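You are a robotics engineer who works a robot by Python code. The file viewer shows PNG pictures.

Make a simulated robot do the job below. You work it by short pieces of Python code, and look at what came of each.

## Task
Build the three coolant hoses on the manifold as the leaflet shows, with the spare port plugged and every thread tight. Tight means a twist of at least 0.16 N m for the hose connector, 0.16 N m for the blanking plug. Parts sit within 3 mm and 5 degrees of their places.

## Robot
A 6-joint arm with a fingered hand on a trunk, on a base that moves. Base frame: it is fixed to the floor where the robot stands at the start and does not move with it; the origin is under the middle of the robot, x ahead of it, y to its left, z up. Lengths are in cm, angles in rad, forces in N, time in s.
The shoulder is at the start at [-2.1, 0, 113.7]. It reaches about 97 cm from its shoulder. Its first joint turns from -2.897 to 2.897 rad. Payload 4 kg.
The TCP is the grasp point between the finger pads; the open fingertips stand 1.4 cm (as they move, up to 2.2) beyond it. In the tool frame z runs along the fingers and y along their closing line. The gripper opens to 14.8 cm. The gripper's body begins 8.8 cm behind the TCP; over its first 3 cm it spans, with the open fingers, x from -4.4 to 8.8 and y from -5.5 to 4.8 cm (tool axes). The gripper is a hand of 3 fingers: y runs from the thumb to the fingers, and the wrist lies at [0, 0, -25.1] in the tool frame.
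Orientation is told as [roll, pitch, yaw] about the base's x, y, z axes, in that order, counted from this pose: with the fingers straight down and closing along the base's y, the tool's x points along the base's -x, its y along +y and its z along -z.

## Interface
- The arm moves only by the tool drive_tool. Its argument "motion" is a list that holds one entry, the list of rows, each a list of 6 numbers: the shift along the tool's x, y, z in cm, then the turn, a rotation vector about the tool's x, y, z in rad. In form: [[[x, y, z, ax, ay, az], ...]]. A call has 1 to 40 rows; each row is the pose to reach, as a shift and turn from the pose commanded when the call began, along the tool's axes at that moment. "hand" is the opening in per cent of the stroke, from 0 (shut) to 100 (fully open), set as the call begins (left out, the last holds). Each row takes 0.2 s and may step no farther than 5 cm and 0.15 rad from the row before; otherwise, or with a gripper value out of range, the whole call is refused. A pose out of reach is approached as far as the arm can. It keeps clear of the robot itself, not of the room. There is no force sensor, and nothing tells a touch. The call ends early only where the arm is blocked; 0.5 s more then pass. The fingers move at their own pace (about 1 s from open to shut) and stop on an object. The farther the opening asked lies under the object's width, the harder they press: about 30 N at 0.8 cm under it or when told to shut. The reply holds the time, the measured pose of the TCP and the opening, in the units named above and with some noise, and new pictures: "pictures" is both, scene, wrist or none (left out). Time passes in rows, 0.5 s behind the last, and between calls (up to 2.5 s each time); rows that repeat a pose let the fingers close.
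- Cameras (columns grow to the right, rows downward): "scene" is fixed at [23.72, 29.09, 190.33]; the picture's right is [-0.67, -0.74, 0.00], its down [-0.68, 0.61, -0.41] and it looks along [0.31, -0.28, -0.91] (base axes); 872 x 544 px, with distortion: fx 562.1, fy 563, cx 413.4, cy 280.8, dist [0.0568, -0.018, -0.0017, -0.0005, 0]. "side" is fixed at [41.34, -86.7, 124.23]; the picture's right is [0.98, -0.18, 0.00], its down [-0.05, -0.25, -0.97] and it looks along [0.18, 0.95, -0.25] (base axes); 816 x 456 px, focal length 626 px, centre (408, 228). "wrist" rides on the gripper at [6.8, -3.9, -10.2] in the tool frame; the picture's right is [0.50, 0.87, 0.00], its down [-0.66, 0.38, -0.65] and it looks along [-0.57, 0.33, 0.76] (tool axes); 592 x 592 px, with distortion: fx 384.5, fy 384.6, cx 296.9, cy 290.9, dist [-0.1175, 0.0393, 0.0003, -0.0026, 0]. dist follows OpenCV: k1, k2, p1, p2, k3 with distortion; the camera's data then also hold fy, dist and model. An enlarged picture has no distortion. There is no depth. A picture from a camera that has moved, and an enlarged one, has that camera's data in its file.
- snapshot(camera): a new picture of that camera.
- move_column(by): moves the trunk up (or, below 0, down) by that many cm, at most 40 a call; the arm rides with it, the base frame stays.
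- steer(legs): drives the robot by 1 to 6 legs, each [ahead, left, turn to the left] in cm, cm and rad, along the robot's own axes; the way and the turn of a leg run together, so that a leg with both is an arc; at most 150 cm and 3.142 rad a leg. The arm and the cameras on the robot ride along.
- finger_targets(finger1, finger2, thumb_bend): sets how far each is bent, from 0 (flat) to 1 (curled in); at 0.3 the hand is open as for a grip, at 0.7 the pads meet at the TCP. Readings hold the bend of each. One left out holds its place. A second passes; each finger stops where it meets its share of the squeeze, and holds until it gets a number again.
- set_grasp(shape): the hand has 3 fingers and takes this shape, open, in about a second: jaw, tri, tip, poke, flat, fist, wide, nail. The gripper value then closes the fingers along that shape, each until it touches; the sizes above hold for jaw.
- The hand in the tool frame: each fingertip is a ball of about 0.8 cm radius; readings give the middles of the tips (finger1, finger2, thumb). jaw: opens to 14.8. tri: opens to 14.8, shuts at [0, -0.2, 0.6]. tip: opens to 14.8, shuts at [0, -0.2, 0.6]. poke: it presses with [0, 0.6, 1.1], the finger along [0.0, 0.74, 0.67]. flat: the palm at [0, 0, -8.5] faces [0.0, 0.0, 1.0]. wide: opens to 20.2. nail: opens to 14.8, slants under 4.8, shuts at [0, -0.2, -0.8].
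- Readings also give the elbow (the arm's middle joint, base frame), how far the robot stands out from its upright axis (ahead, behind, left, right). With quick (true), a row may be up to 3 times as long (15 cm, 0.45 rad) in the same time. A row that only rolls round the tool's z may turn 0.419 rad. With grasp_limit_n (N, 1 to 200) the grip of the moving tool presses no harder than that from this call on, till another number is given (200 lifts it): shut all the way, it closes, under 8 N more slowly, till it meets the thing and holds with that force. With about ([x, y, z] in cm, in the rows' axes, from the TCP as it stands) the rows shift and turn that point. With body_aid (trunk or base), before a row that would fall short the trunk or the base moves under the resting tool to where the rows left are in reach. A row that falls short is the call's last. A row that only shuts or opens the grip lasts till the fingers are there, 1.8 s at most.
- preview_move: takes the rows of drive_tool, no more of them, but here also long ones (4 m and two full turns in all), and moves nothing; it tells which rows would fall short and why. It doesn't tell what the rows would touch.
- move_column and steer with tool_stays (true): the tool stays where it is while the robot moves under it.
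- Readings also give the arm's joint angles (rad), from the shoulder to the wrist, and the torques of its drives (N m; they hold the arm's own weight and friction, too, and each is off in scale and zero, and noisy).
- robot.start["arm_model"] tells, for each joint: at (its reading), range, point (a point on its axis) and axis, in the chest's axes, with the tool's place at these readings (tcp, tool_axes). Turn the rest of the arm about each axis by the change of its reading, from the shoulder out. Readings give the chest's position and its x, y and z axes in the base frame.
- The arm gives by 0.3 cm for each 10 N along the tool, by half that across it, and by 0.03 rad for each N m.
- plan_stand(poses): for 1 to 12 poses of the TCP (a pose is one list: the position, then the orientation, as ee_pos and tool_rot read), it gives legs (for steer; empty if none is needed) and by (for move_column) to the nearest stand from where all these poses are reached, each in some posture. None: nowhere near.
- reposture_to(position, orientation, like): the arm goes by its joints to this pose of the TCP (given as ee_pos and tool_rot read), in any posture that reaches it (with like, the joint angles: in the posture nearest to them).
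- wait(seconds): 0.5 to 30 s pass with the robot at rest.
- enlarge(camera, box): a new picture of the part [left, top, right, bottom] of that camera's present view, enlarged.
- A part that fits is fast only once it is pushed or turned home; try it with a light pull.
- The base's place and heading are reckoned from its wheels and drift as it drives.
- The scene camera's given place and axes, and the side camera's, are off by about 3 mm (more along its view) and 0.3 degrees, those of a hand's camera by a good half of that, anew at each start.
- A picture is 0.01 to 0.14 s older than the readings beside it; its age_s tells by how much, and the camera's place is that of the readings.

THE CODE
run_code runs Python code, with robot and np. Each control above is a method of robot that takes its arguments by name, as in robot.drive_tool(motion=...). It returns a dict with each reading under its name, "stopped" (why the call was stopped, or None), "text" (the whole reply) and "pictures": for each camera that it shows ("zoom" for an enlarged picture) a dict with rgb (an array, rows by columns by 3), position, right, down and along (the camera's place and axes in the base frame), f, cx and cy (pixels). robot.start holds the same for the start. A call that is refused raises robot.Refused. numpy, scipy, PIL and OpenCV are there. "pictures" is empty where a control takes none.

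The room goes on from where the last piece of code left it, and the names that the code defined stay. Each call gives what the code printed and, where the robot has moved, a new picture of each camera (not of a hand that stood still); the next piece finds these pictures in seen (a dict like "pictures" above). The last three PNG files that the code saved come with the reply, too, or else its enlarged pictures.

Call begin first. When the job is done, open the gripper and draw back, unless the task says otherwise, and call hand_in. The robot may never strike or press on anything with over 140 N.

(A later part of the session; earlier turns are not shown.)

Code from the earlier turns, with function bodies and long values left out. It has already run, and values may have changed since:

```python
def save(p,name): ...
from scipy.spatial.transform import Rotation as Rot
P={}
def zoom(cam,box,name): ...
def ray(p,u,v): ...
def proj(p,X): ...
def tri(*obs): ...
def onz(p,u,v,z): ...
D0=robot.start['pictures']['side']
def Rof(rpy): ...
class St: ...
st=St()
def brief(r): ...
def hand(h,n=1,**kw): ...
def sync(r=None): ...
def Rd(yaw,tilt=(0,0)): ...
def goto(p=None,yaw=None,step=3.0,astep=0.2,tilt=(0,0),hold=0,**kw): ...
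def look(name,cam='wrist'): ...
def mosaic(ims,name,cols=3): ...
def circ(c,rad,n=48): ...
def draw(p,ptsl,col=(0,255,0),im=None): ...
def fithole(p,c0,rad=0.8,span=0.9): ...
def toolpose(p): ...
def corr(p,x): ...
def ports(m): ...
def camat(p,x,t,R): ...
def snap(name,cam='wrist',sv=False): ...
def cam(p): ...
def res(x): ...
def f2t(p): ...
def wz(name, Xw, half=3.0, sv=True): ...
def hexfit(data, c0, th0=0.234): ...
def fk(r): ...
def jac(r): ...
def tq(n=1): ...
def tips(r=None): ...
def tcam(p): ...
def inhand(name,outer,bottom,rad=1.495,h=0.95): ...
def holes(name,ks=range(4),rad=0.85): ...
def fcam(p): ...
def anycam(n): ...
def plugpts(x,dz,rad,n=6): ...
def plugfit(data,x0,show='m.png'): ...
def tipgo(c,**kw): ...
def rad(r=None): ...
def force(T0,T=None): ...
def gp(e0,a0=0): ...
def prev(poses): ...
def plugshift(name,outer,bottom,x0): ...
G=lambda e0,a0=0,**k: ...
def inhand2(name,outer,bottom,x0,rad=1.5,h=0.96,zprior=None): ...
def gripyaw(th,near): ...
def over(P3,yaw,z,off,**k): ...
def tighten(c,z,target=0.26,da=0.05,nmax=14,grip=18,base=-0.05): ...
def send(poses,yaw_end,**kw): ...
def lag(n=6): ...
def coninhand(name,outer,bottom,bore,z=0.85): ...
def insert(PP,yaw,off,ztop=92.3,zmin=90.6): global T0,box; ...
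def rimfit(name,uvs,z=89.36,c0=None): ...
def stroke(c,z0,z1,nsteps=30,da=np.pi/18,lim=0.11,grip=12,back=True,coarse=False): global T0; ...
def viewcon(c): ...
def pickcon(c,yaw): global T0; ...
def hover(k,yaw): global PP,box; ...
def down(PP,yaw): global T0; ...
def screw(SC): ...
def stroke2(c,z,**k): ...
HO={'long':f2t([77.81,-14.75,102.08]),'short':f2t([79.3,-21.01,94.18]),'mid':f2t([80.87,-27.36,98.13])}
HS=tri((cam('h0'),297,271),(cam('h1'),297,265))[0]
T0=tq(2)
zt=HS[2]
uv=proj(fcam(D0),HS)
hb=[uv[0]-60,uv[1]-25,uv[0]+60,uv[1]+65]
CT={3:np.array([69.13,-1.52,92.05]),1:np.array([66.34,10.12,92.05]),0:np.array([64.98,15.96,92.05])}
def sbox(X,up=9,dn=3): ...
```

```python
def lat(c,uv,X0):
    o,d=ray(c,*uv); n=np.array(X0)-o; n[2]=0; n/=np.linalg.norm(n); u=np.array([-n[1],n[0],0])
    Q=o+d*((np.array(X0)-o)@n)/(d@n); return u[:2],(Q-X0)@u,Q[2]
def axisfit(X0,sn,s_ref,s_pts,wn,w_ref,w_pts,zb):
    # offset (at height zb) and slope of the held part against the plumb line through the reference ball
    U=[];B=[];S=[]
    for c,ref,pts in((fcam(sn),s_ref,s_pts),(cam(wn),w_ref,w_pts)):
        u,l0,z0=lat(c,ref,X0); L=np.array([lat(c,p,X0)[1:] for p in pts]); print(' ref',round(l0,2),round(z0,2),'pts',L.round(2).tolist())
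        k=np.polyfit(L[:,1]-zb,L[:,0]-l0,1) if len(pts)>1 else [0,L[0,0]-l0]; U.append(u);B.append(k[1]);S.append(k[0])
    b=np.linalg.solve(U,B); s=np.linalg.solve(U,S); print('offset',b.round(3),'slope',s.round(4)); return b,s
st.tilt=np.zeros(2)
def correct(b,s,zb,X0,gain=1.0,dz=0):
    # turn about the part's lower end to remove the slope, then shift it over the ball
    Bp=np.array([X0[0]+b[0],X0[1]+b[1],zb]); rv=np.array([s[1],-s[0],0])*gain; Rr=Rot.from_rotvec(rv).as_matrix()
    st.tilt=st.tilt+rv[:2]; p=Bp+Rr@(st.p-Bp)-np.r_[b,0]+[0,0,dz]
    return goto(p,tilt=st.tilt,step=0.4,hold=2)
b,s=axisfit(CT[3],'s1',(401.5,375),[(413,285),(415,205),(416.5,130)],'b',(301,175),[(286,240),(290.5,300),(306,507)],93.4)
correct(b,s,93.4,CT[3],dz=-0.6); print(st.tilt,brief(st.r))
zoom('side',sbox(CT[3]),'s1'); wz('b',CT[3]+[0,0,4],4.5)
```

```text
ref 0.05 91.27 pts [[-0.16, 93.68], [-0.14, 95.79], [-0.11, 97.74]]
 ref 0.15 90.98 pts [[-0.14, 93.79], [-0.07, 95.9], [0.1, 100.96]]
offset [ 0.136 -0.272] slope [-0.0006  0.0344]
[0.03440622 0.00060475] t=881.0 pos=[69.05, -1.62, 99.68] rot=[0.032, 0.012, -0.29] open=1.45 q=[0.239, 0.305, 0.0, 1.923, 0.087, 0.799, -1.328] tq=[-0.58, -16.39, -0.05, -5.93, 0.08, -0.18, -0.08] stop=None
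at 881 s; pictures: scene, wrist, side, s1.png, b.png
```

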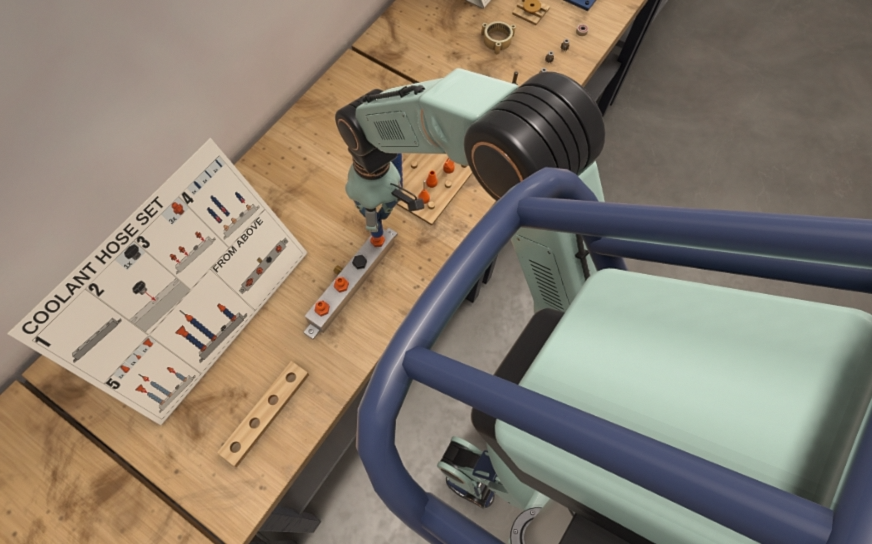

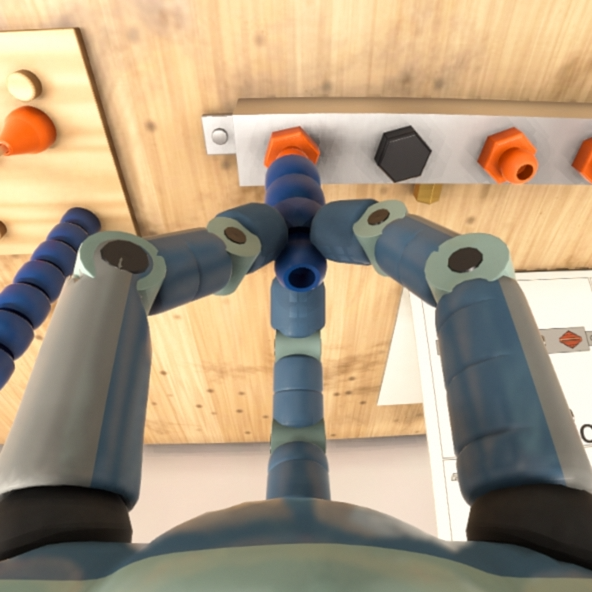

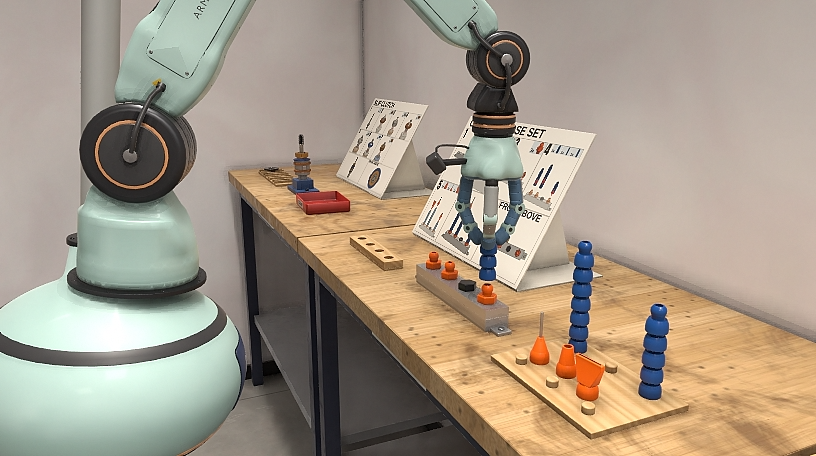

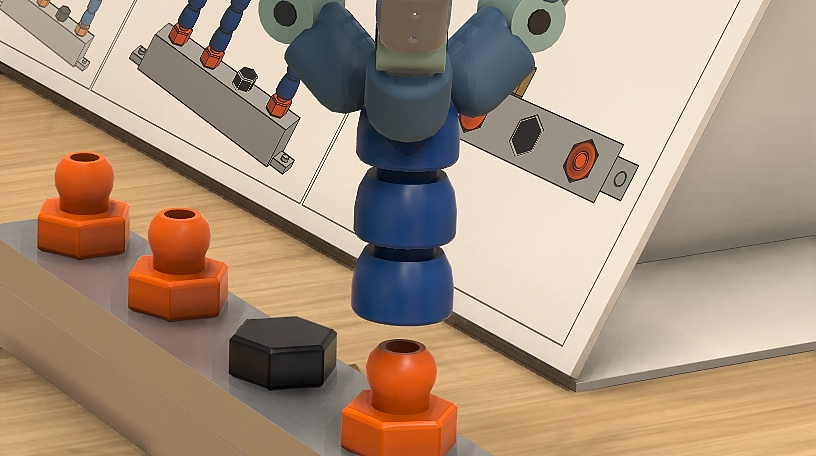

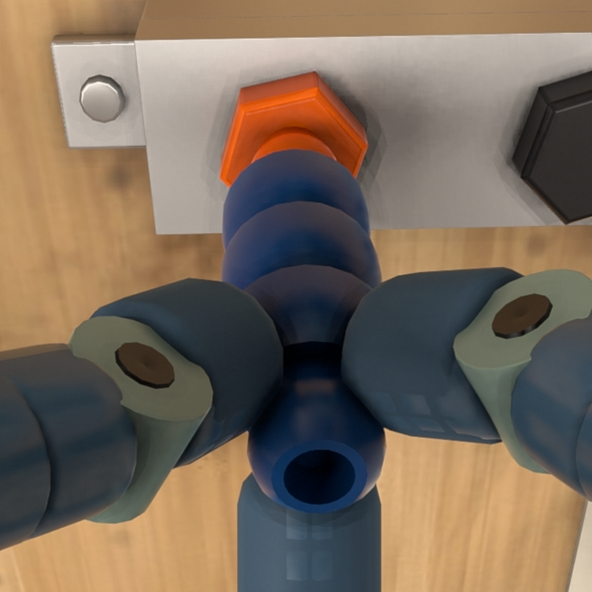

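```python
b,s=axisfit(CT[3],'s1',(401.5,375),[(402.5,305),(405.5,226),(408,150)],'b',(294,170),[(296,218),(302,275),(320,476)],92.8)
def dn(dz,**k): return goto(st.p-[0,0,dz],tilt=st.tilt,**k)
dn(0.4); T0=tq(2)
for i in range(16):
    dn(0.12); F=force(T0); print(round(st.p[2],2),st.r['ee_pos'],F.round(1),st.r['opening'],rad()[0],rad()[2])
    if F[2]>6: break
zoom('side',sbox(CT[3]),'s1'); wz('b',CT[3]+[0,0,4],4.5)
```

```text
ref 0.05 91.27 pts [[0.09, 93.14], [0.08, 95.23], [0.08, 97.22]]
 ref 0.13 91.01 pts [[0.1, 93.08], [0.14, 95.14], [0.18, 100.22]]
offset [-0.048 -0.038] slope [0.0054 0.0119]
99.09 [69.08, -1.65, 99.28] [ 0.1  0.1 -0.4] 1.31 [1.32 1.5  1.37] [0.47 0.51 0.61]
98.97 [69.08, -1.67, 98.97] [ 0.2 -0.  -0.1] 1.35 [1.4  1.5  1.37] [0.56 0.51 0.61]
98.85 [69.08, -1.67, 98.93] [ 0.1 -0.1 -0.5] 1.33 [1.48 1.5  1.37] [0.59 0.51 0.61]
98.73 [69.15, -1.6, 98.81] [ 0.   0.1 -0.6] 1.32 [1.48 1.5  1.37] [0.59 0.51 0.61]
98.61 [69.06, -1.53, 98.65] [ 0.1  0.  -0.6] 1.34 [1.48 1.5  1.37] [0.59 0.51 0.61]
98.49 [68.82, -1.51, 98.38] [ 0.2 -0.1 -0.3] 1.33 [1.48 1.5  1.37] [0.59 0.51 0.61]
98.37 [68.92, -1.58, 98.36] [ 0.6 -0.2  0.4] 1.33 [1.48 1.5  1.37] [0.59 0.51 0.61]
98.25 [68.91, -1.57, 98.36] [ 0.6 -0.3  0.7] 1.33 [1.48 1.5  1.37] [0.59 0.51 0.61]
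98.13 [68.85, -1.52, 98.28] [ 0.9 -0.3  0.4] 1.32 [1.48 1.5  1.3 ] [0.59 0.51 0.52]
98.01 [68.83, -1.52, 98.06] [ 1.1 -0.4  0.8] 1.37 [1.48 1.5  1.3 ] [0.59 0.51 0.52]
97.89 [69.03, -1.63, 97.93] [ 1.  -0.5 -0.3] 1.32 [1.48 1.5  1.3 ] [0.59 0.51 0.63]
97.77 [69.04, -1.66, 97.87] [ 1.  -0.1 -0.7] 1.38 [1.48 1.5  1.31] [0.59 0.51 0.52]
97.65 [68.98, -1.59, 97.7] [ 1.4 -0.2  0.4] 1.39 [1.48 1.5  1.31] [0.59 0.51 0.52]
97.53 [68.86, -1.7, 97.52] [ 1.3 -0.4 -0.4] 1.28 [1.48 1.5  1.34] [0.59 0.51 0.55]
97.41 [69.09, -1.55, 97.53] [ 0.4 -1.   2.7] 1.27 [1.48 1.5  1.16] [0.59 0.51 0.54]
97.29 [69.09, -1.57, 97.54] [ 2.  -2.9  5.3] 1.39 [1.48 1.5  1.21] [0.59 0.51 0.54]
at 893 s; pictures: scene, wrist, side, s1.png, b.png
```

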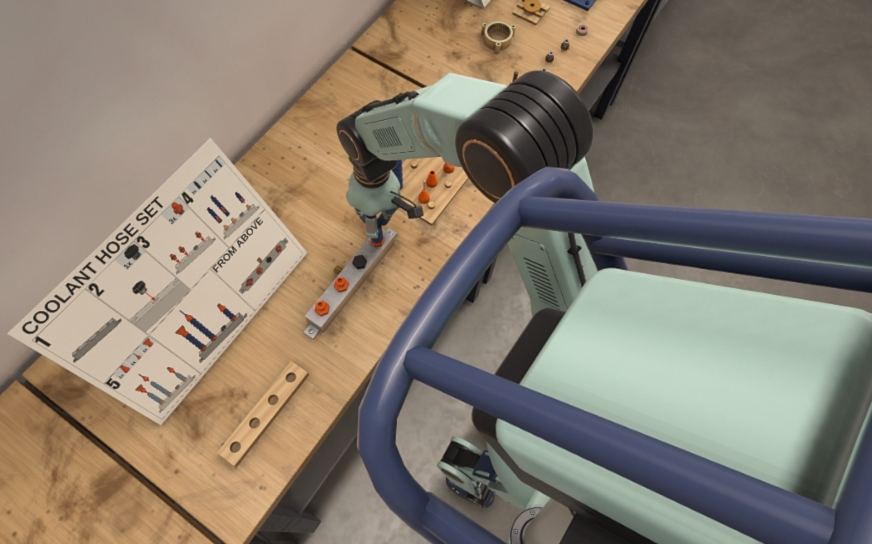

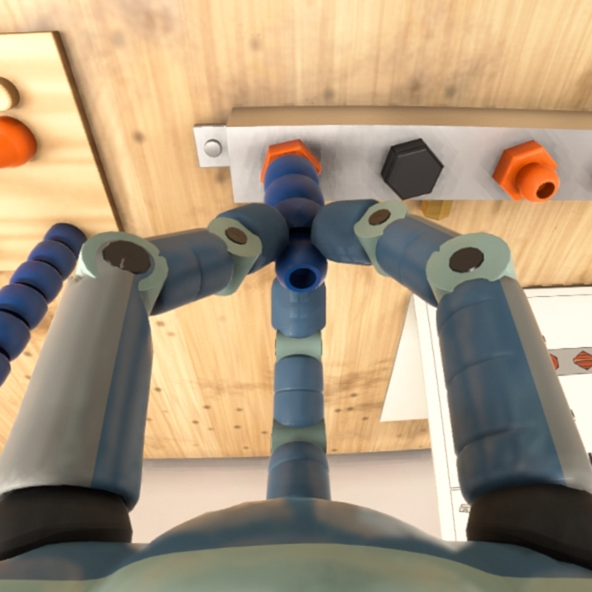

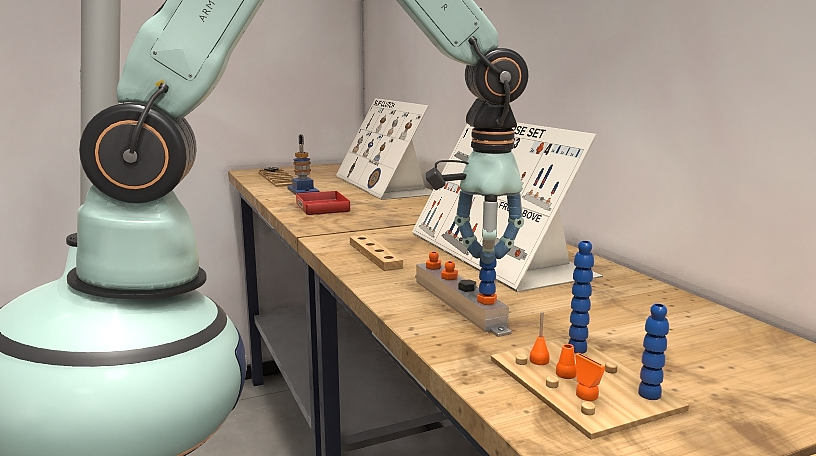

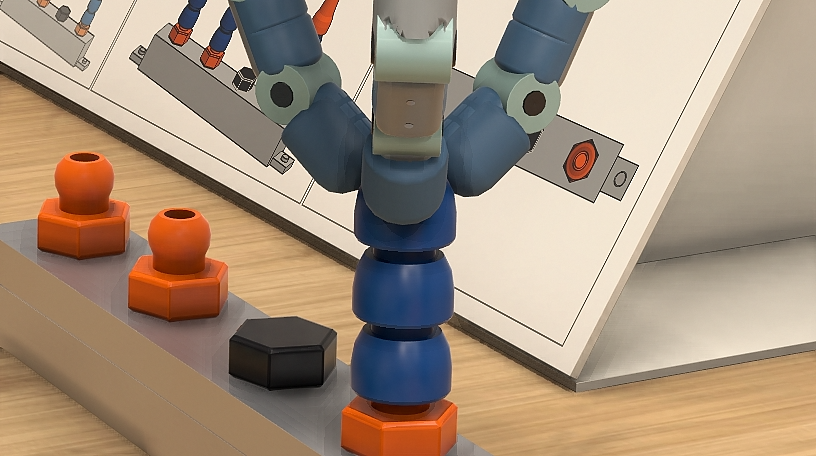

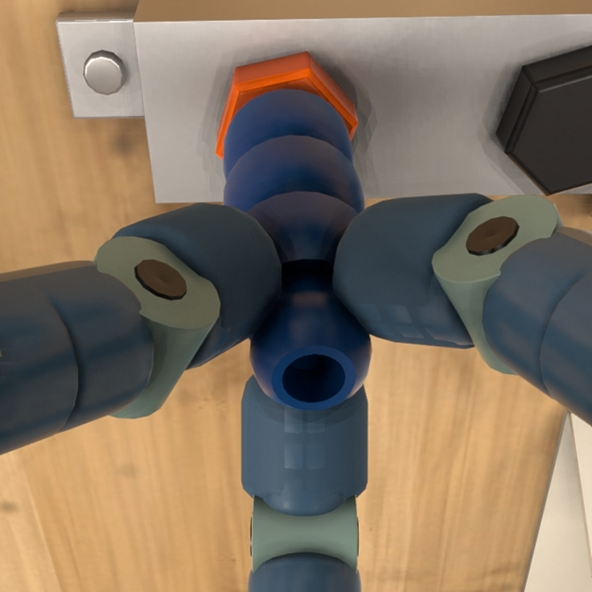

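```python
def bottom_y(name,x0,x1,y0,y1):
    im=P[name]['rgb'].astype(int)[y0:y1,x0:x1]; m=(im[...,2]>im[...,0]+12); r=np.where(m.mean(1)>0.5)[0]; return y0+r.max()
hand(0,grasp_limit_n=25,n=2); print(force(T0).round(1),rad()); sb=sbox(CT[3],4,3); zoom('side',sb,'s0'); print(bottom_y('s0',390,420,200,400))
for i in range(10):
    dn(0.1); F=force(T0); zoom('side',sb,'s1'); print(round(st.p[2],2),st.r['ee_pos'],F.round(1),st.r['opening'],rad()[0],rad()[2],bottom_y('s1',390,420,200,400))
    if F[2]>22 or st.r['stopped']: break
wz('b',CT[3]+[0,0,4],4.5)
```

```text
[ 2.2 -2.2  4.8] (array([1.37, 1.5 , 1.2 ]), np.float64(1.359), array([0.51, 0.51, 0.5 ]))
367
97.19 [69.09, -1.55, 97.52] [ 2.4 -2.   6.5] 1.41 [1.37 1.5  1.2 ] [0.51 0.51 0.5 ] 367
97.09 [69.09, -1.55, 97.52] [ 2.2 -1.9  9.2] 1.42 [1.37 1.5  1.2 ] [0.51 0.51 0.5 ] 367
96.99 [69.08, -1.57, 97.52] [ 3.3 -0.5  9.4] 1.41 [1.37 1.5  1.2 ] [0.51 0.51 0.5 ] 367
96.89 [69.08, -1.57, 97.51] [ 2.6  0.2 15.3] 1.41 [1.37 1.5  1.2 ] [0.51 0.51 0.5 ] 367
96.79 [69.08, -1.58, 97.51] [ 3.3  0.2 13.9] 1.41 [1.37 1.5  1.2 ] [0.51 0.51 0.5 ] 367
96.69 [69.06, -1.57, 97.51] [ 4.6 -1.1 15.9] 1.4 [1.37 1.5  1.2 ] [0.51 0.51 0.5 ] 367
96.59 [69.07, -1.55, 97.5] [ 2.7 -3.3 22.8] 1.37 [1.37 1.61 1.2 ] [0.51 0.52 0.5 ] 367
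at 899 s; pictures: scene, wrist, side, s0.png, s1.png, b.png
```

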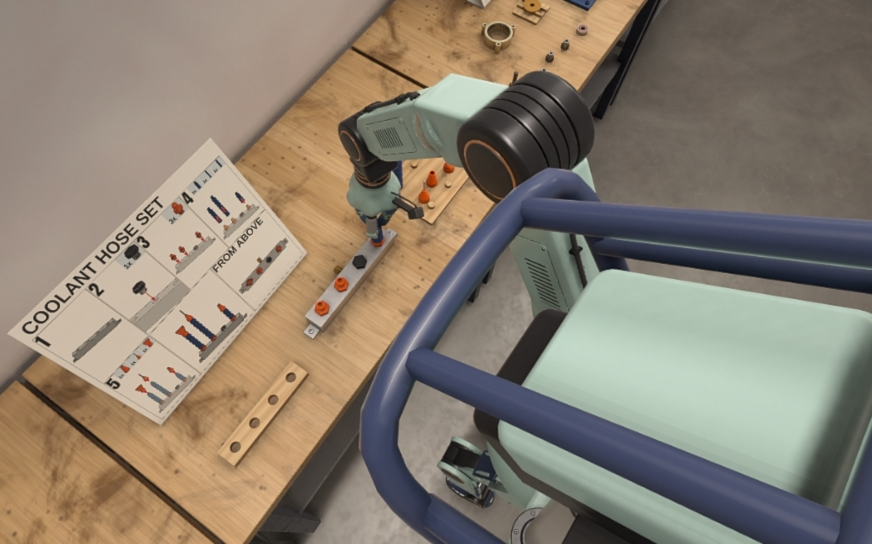

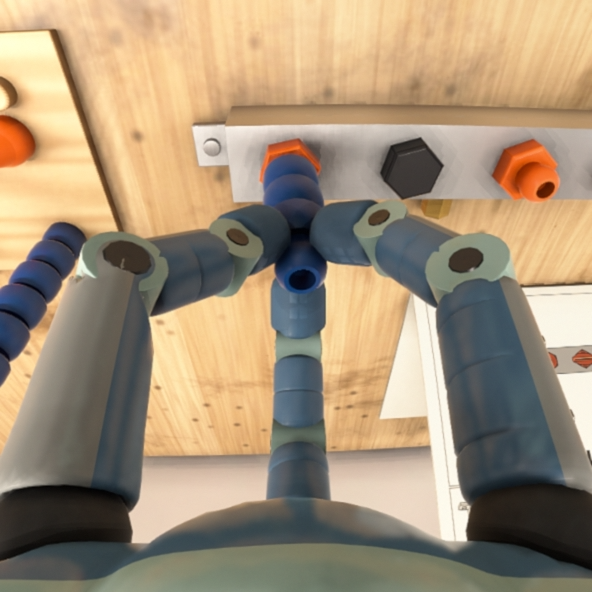

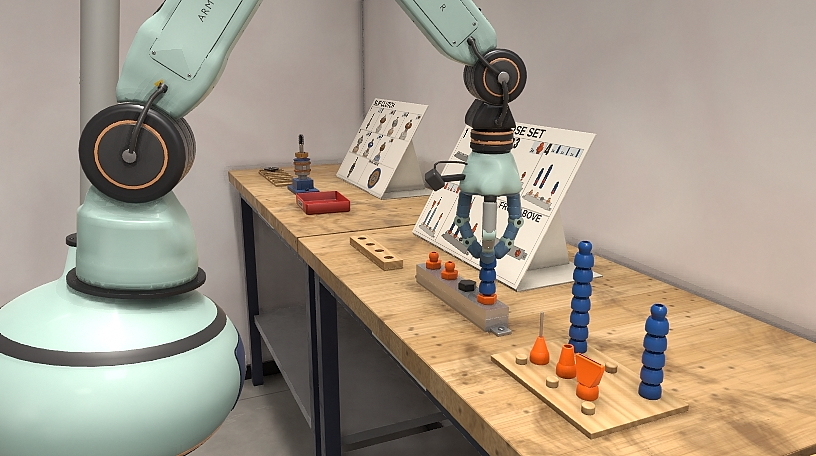

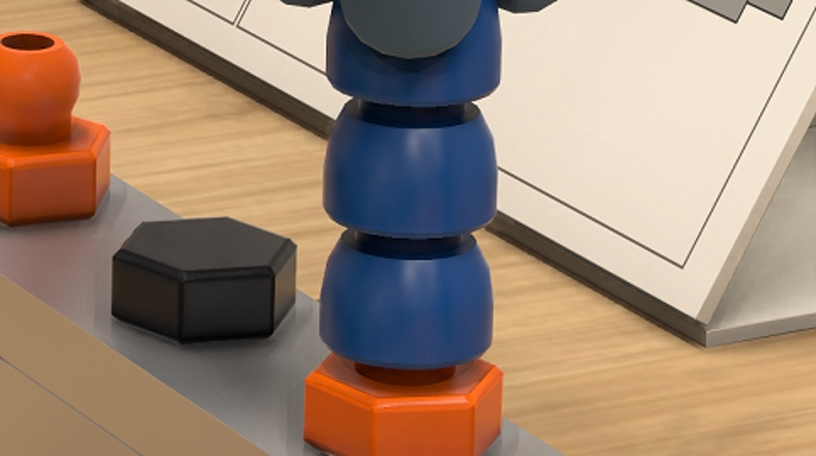

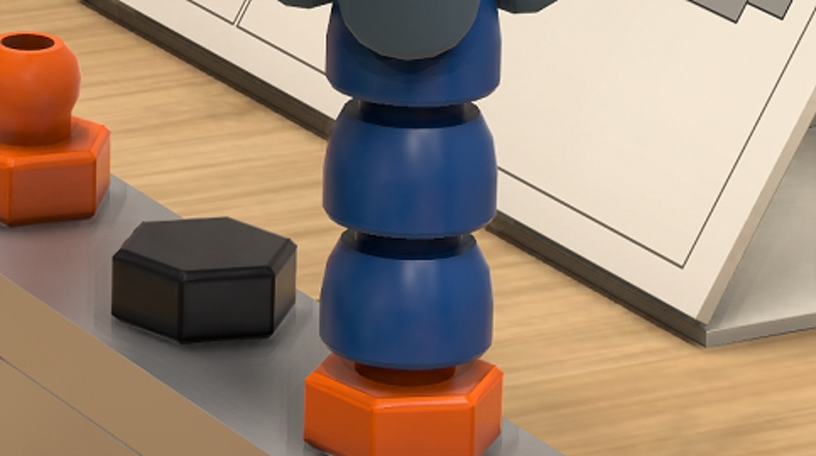

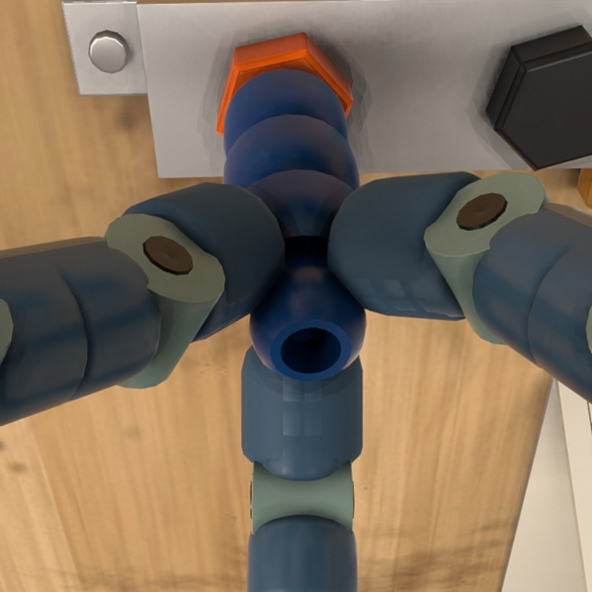

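```python
for i in range(12):
    dn(0.1); F=force(T0); zoom('side',sb,'s1'); by=bottom_y('s1',390,420,200,400); print(round(st.p[2],2),st.r['ee_pos'],F.round(1),st.r['opening'],rad()[0],rad()[2],by)
    if F[2]>45 or st.r['stopped'] or by>380: break
wz('b',CT[3]+[0,0,4],4.5)
```

```text
96.49 [69.08, -1.54, 97.5] [ 1.2 -1.8 25.3] 1.37 [1.37 1.52 1.2 ] [0.51 0.51 0.5 ] 367
96.39 [69.08, -1.54, 97.5] [ 0.6 -1.9 28. ] 1.38 [1.37 1.52 1.2 ] [0.51 0.51 0.5 ] 367
96.29 [69.08, -1.55, 97.49] [ 0.2 -1.8 30.8] 1.38 [1.37 1.52 1.2 ] [0.51 0.51 0.5 ] 367
96.19 [69.08, -1.55, 97.49] [ 0.9 -1.8 28.8] 1.38 [1.37 1.52 1.2 ] [0.51 0.51 0.5 ] 367
96.09 [69.08, -1.55, 97.49] [ 0.1 -1.9 33.1] 1.4 [1.37 1.52 1.2 ] [0.51 0.51 0.5 ] 367
95.99 [69.09, -1.54, 97.49] [-1.  -3.7 35.2] 1.4 [1.37 1.52 1.2 ] [0.51 0.51 0.5 ] 367
95.89 [69.08, -1.55, 97.48] [ 0.1 -1.7 36.5] 1.41 [1.37 1.67 1.2 ] [0.51 0.6  0.5 ] 367
95.79 [69.08, -1.55, 97.48] [-0.9 -1.9 43.4] 1.42 [1.37 1.67 1.2 ] [0.51 0.6  0.5 ] 367
95.69 [68.97, -1.58, 97.49] [-0.7 -5.5 45.5] 1.45 [1.37 1.67 1.2 ] [0.51 0.6  0.5 ] 367
at 902 s; pictures: scene, wrist, side, s1.png, b.png
```

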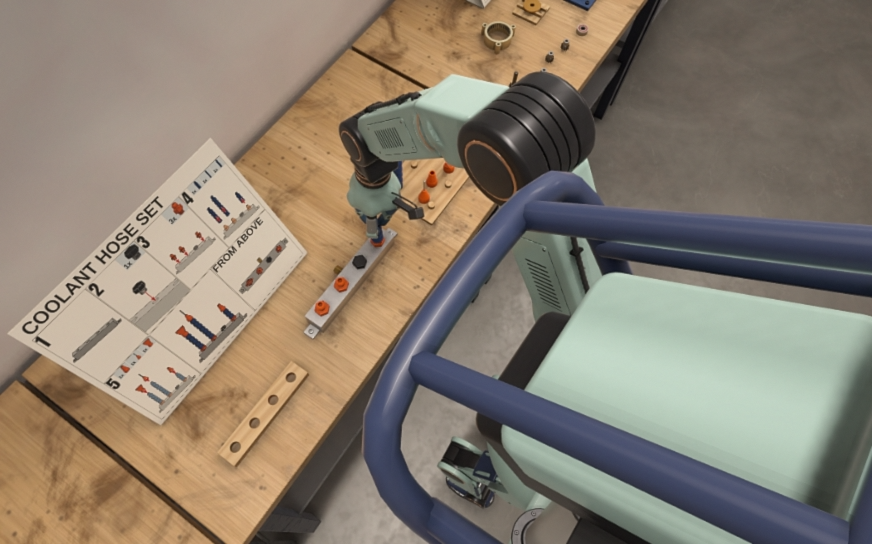

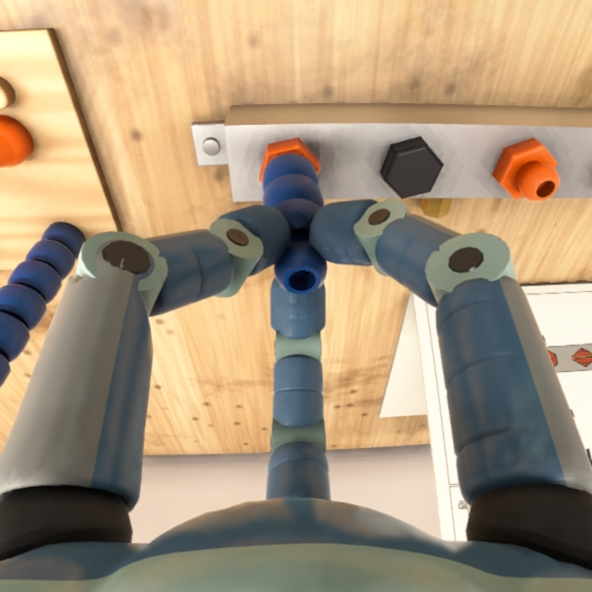

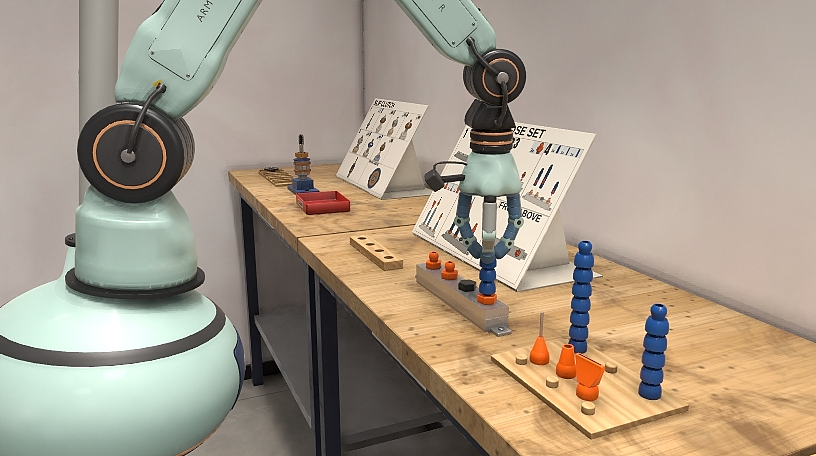

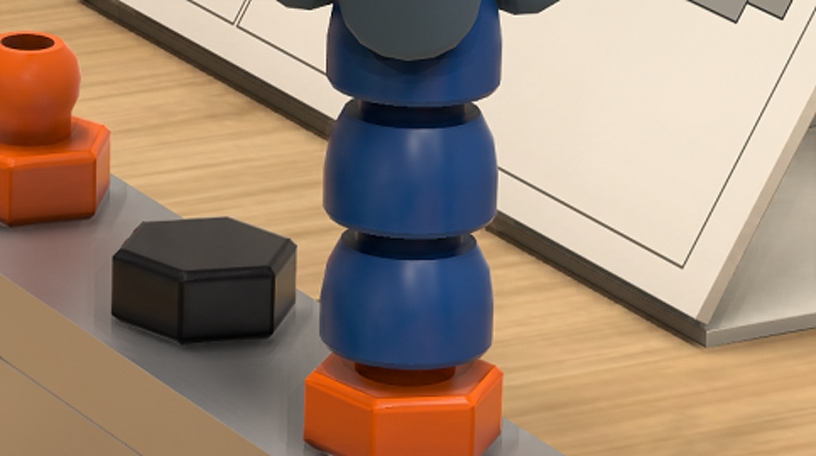

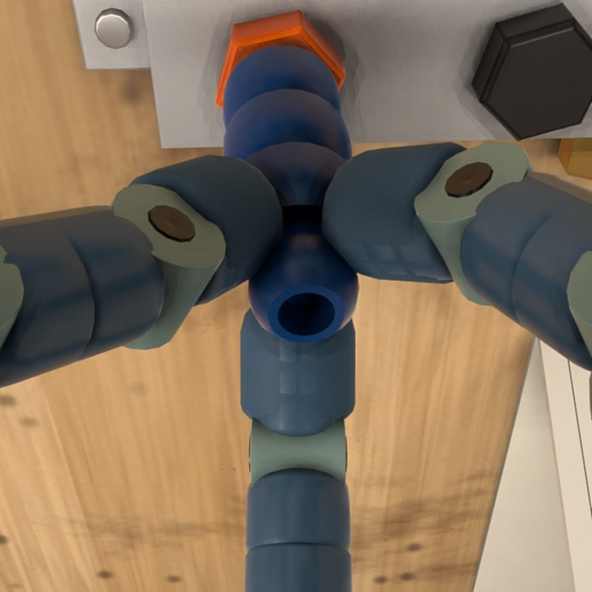

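```python
goto([st.p[0],st.p[1],97.4],tilt=st.tilt,step=0.3,hold=1); print(st.r['ee_pos'],force(T0).round(1))
for i in range(7):
    dn(-0.1); F=force(T0); zoom('side',sb,'s1'); by=bottom_y('s1',390,420,200,400); print(round(st.p[2],2),st.r['ee_pos'],F.round(1),st.r['opening'],rad()[0],rad()[2],by)
    if F[2]<-6 or by<352: break
```

```text
[69.05, -1.46, 97.51] [ 1.4 -2.2 -1.7]
97.5 [69.03, -1.44, 97.51] [ 3.8 -3.7 -2.3] 1.33 [1.28 1.67 1.2 ] [0.52 0.6  0.5 ] 367
97.6 [69.03, -1.45, 97.52] [ 2.6 -2.2 -4. ] 1.36 [1.28 1.6  1.2 ] [0.52 0.6  0.5 ] 367
97.7 [69.02, -1.46, 97.53] [ 3.  -2.  -7.6] 1.32 [1.28 1.6  1.2 ] [0.52 0.6  0.5 ] 367
at 905 s; pictures: scene, wrist, side, s1.png
```

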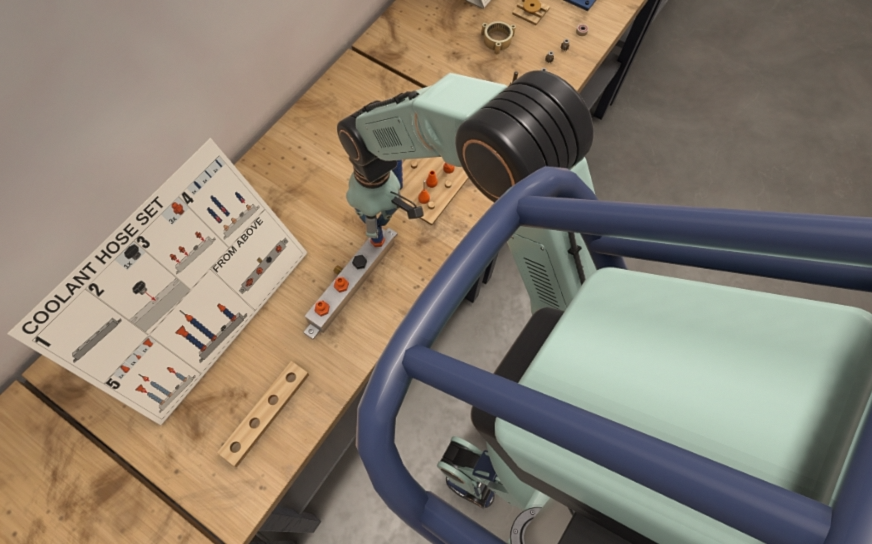

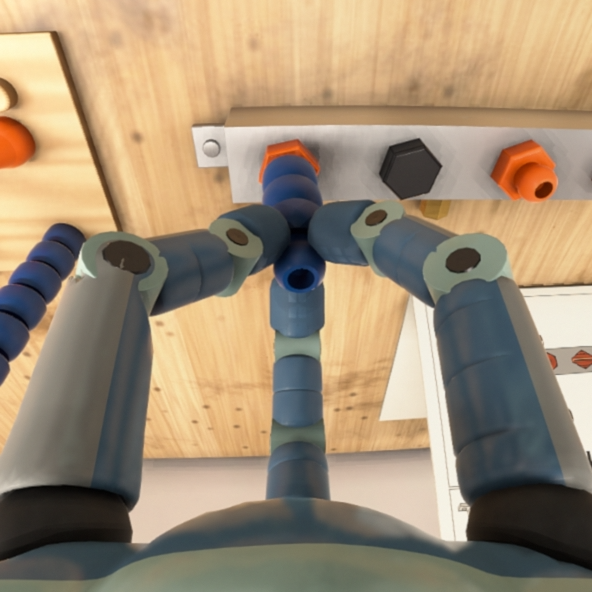

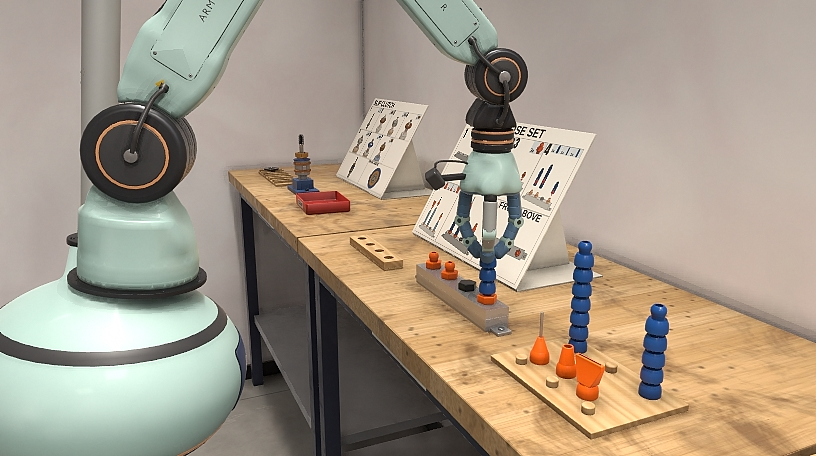

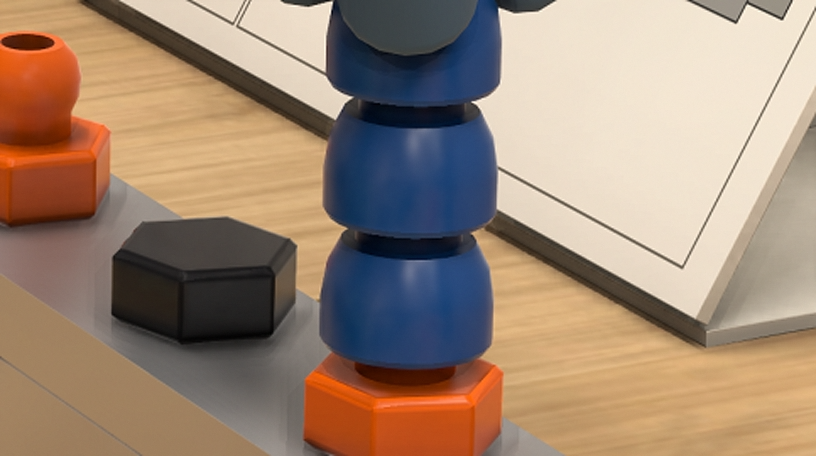

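```python
goto([st.p[0],st.p[1],97.5],tilt=st.tilt); hand(22,n=2); goto(st.p+[0,0,4],tilt=st.tilt,step=1); st.tilt=np.zeros(2); goto([69.1,-1.5,103],hold=2); print(lag(2))
zoom('side',sbox(CT[3],8,3),'s1'); wz('h0',CT[3]+[0,0,4],5)
goto(yaw=-0.29-2.6,astep=0.3,hold=2); wz('h1',CT[3]+[0,0,4],5); goto(yaw=-0.29,astep=0.3,hold=1)
```

```text
[-0.01  0.    0.01]
at 914 s; pictures: scene, wrist, side, s1.png, h0.png, h1.png
```

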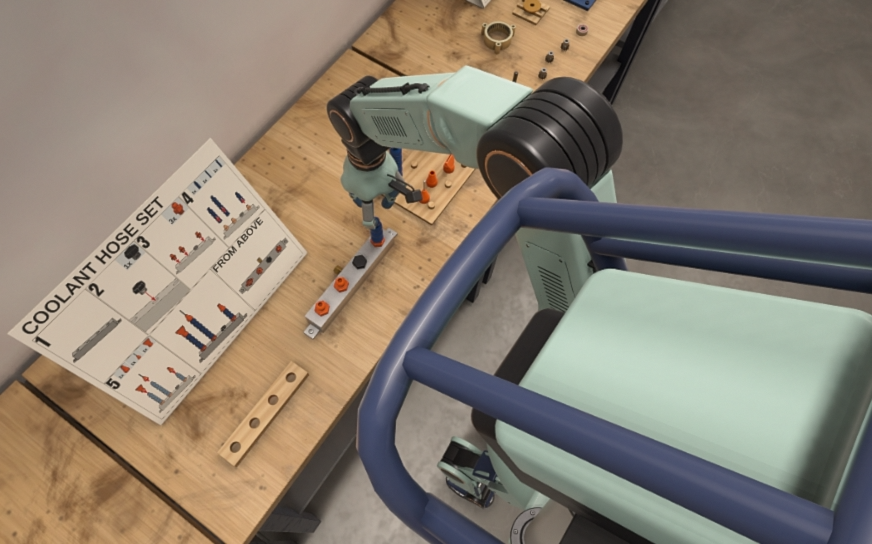

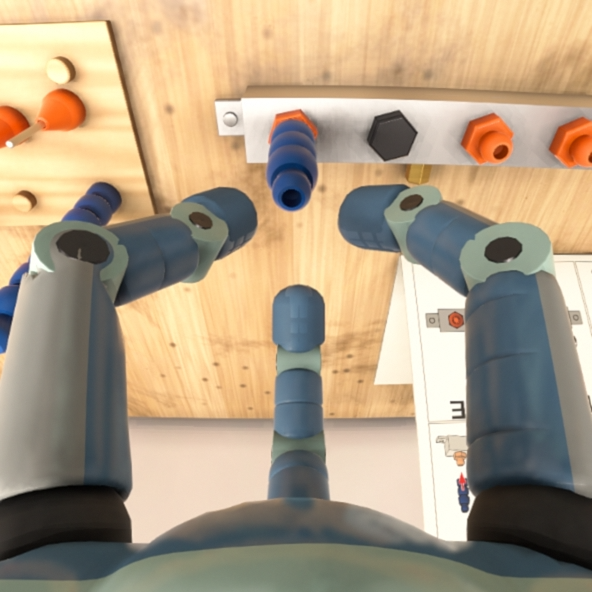

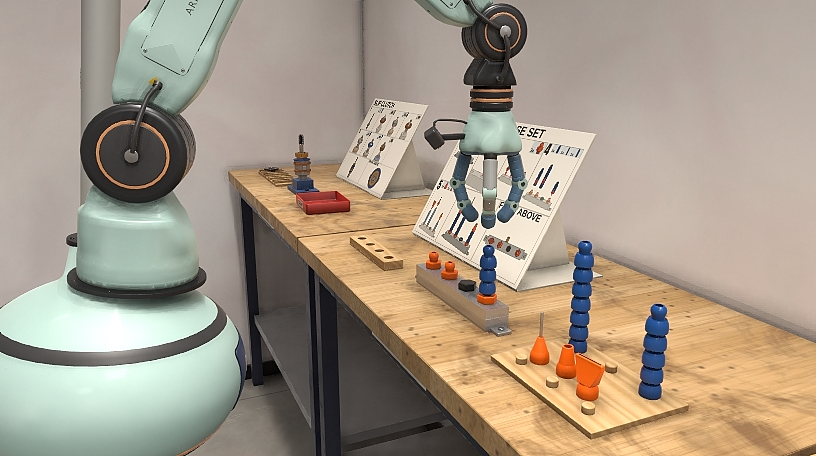

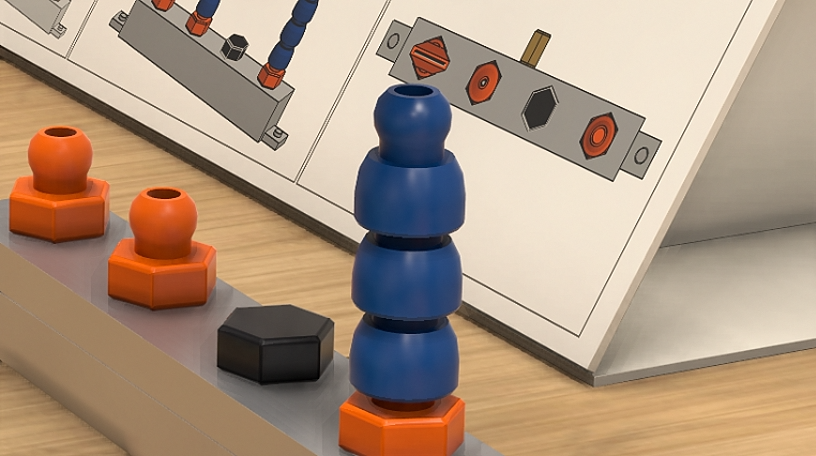

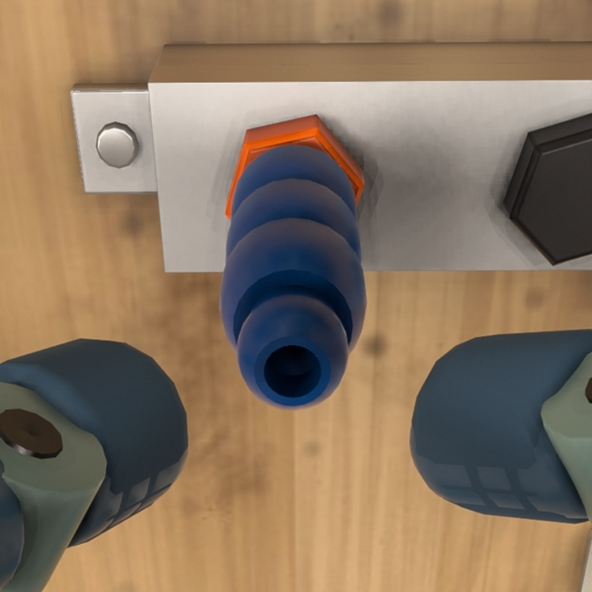

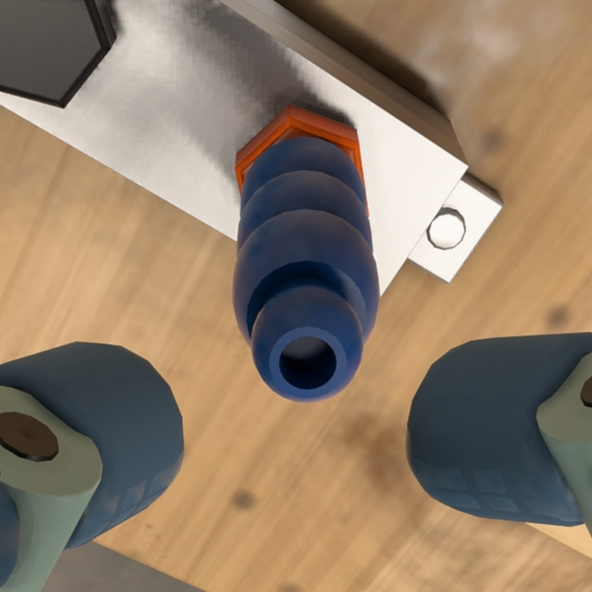

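```python
c=fcam('s1')
print('hose top',lat(c,(412.5,91),CT[3])[1:],'con1',lat(c,(164.5,193.5),CT[1])[1:],'con0',lat(c,(60,132),CT[0])[1:])
print('wrist',tri((cam('h0'),292.5,371.5),(cam('h1'),307.5,362.5)))
c=fcam('d_hose')
for n,uv,ub in [('long',(397,27),None),('short',(462,190),None),('mid',(558,164),None)]: print(n,lat(c,uv,HO[n])[1:])
print('board',tri((fcam('s_hose'),422,518),(fcam('d_hose'),193,273)),tri((fcam('s_hose'),632,251),(fcam('d_hose'),411,445)))
```

```text
hose top (np.float64(0.07695445897771619), np.float64(98.00965266566355)) con1 (np.float64(0.059030544825446236), np.float64(92.0363030535983)) con0 (np.float64(0.13480709632775528), np.float64(92.02742648112822))
wrist (array([69.28, -1.58, 98.13]), [0.05, 0.05])
long (np.float64(0.09900444631776524), np.float64(101.76201474128732))
short (np.float64(0.07249333148449265), np.float64(93.87995691057297))
mid (np.float64(0.05935560101847394), np.float64(97.82783826882005))
board (array([ 65.93, -13.7 ,  86.64]), [0.08, 0.08]) (array([ 70.52, -33.07,  86.54]), [0.01, 0.01])
at 914 s; pictures: none, as the robot has not moved
```

```python
YH=-0.29
def viewtop(Xt,h=4.0,half=3.5):
    goto([Xt[0],Xt[1],Xt[2]+h],yaw=YH,step=2,hold=2); wz('h0',Xt,half)
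    goto(yaw=YH-2.6,astep=0.3,hold=2); wz('h1',Xt,half); goto(yaw=YH,astep=0.3,hold=1); print('lag',lag(3))
goto([69.1,-1.5,108]); Xt=HO['mid']+[0.12,0.05,0]; goto([Xt[0],Xt[1],108],step=3); viewtop(Xt,h=6.5)
```

```text
lag [-0.08  0.02  0.03]
at 922 s; pictures: scene, wrist, side, h0.png, h1.png
```

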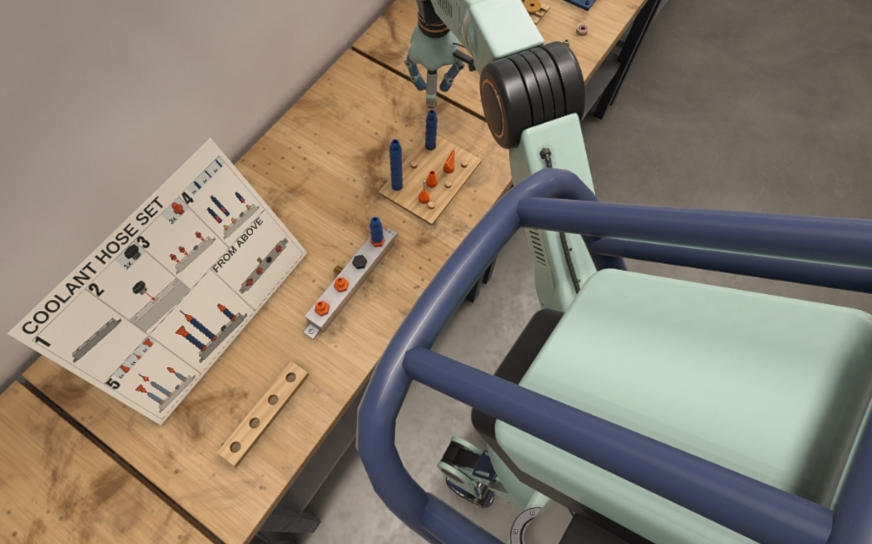

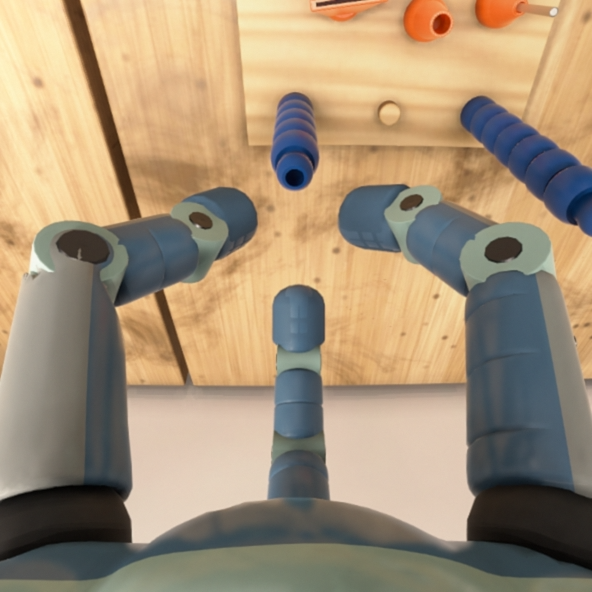

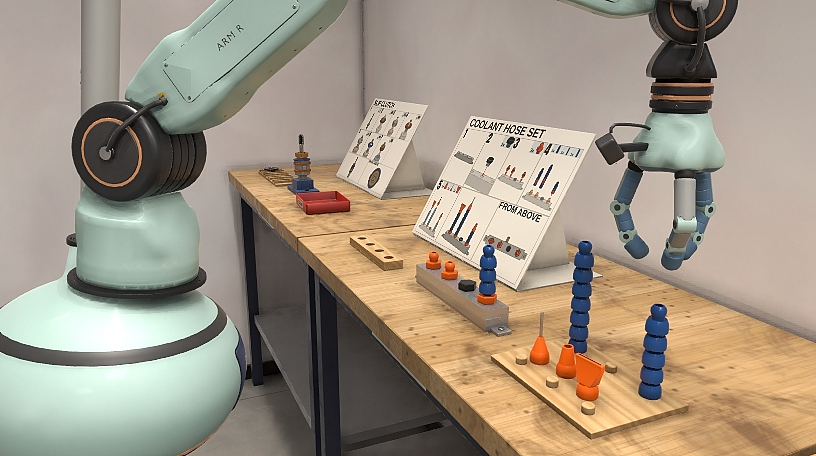

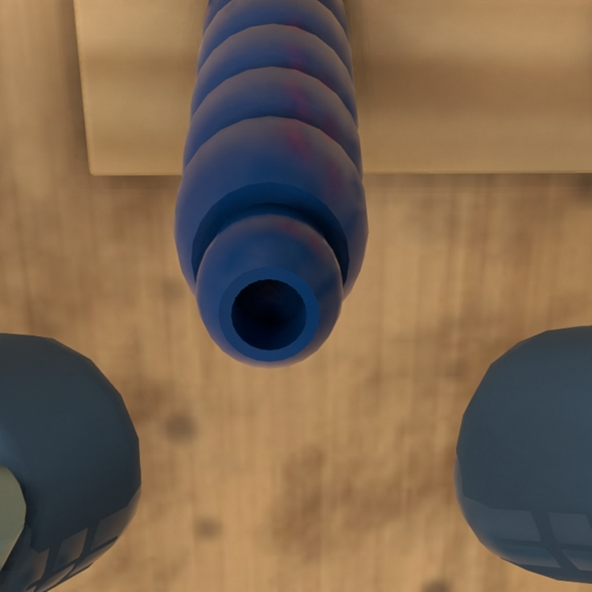

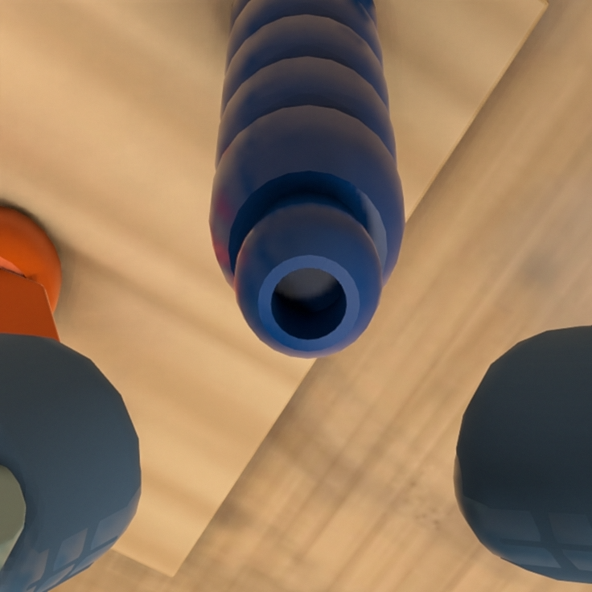

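```python
Xm,e=tri((cam('h0'),269,315),(cam('h1'),309,303)); print(Xm,e)
def pickhose(Xt,zt):
    global T0
    hand(22); goto([Xt[0],Xt[1],zt+2.5],yaw=YH,step=1.5); T0=tq(2); goto([Xt[0],Xt[1],zt-0.5],step=0.7,hold=1); print(force(T0).round(1),lag(2))
    hand(0,grasp_limit_n=4); hand(0,n=4); print(st.r['opening'],rad(),force(T0).round(1))
    hand(0,grasp_limit_n=12,n=3); print(st.r['opening'],rad(),force(T0).round(1))
    goto(st.p+[0,0,0.5],step=0.15); wz('a',st.p-[0,0,3],5); print(st.r['opening'],rad(),force(T0).round(1))
    goto(st.p+[0,0,1.2],step=0.3,hold=3); wz('b',st.p-[0,0,3],5); print(st.r['opening'],rad(),force(T0).round(1))
pickhose(Xm,97.9); zoom('side',sbox(Xm,3,13),'s1')
```

```text
[ 81.09 -27.18  97.94] [0.07, 0.07]
[ 0.2 -0.2  0.5] [-0.06 -0.04  0.07]
1.52 (array([1.61, 1.55, 1.48]), np.float64(1.547), array([0.65, 0.62, 0.63])) [ 0.  -0.1 -0.1]
1.45 (array([1.47, 1.45, 1.35]), np.float64(1.425), array([0.5 , 0.56, 0.47])) [-0.  -0.  -0.1]
1.45 (array([1.45, 1.45, 1.35]), np.float64(1.416), array([0.6 , 0.56, 0.47])) [ 0.4 -0.2  0.2]
1.45 (array([1.51, 1.45, 1.35]), np.float64(1.436), array([0.48, 0.56, 0.47])) [ 0.1 -0.  -0.5]
at 931 s; pictures: scene, wrist, side, a.png, b.png, s1.png
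```

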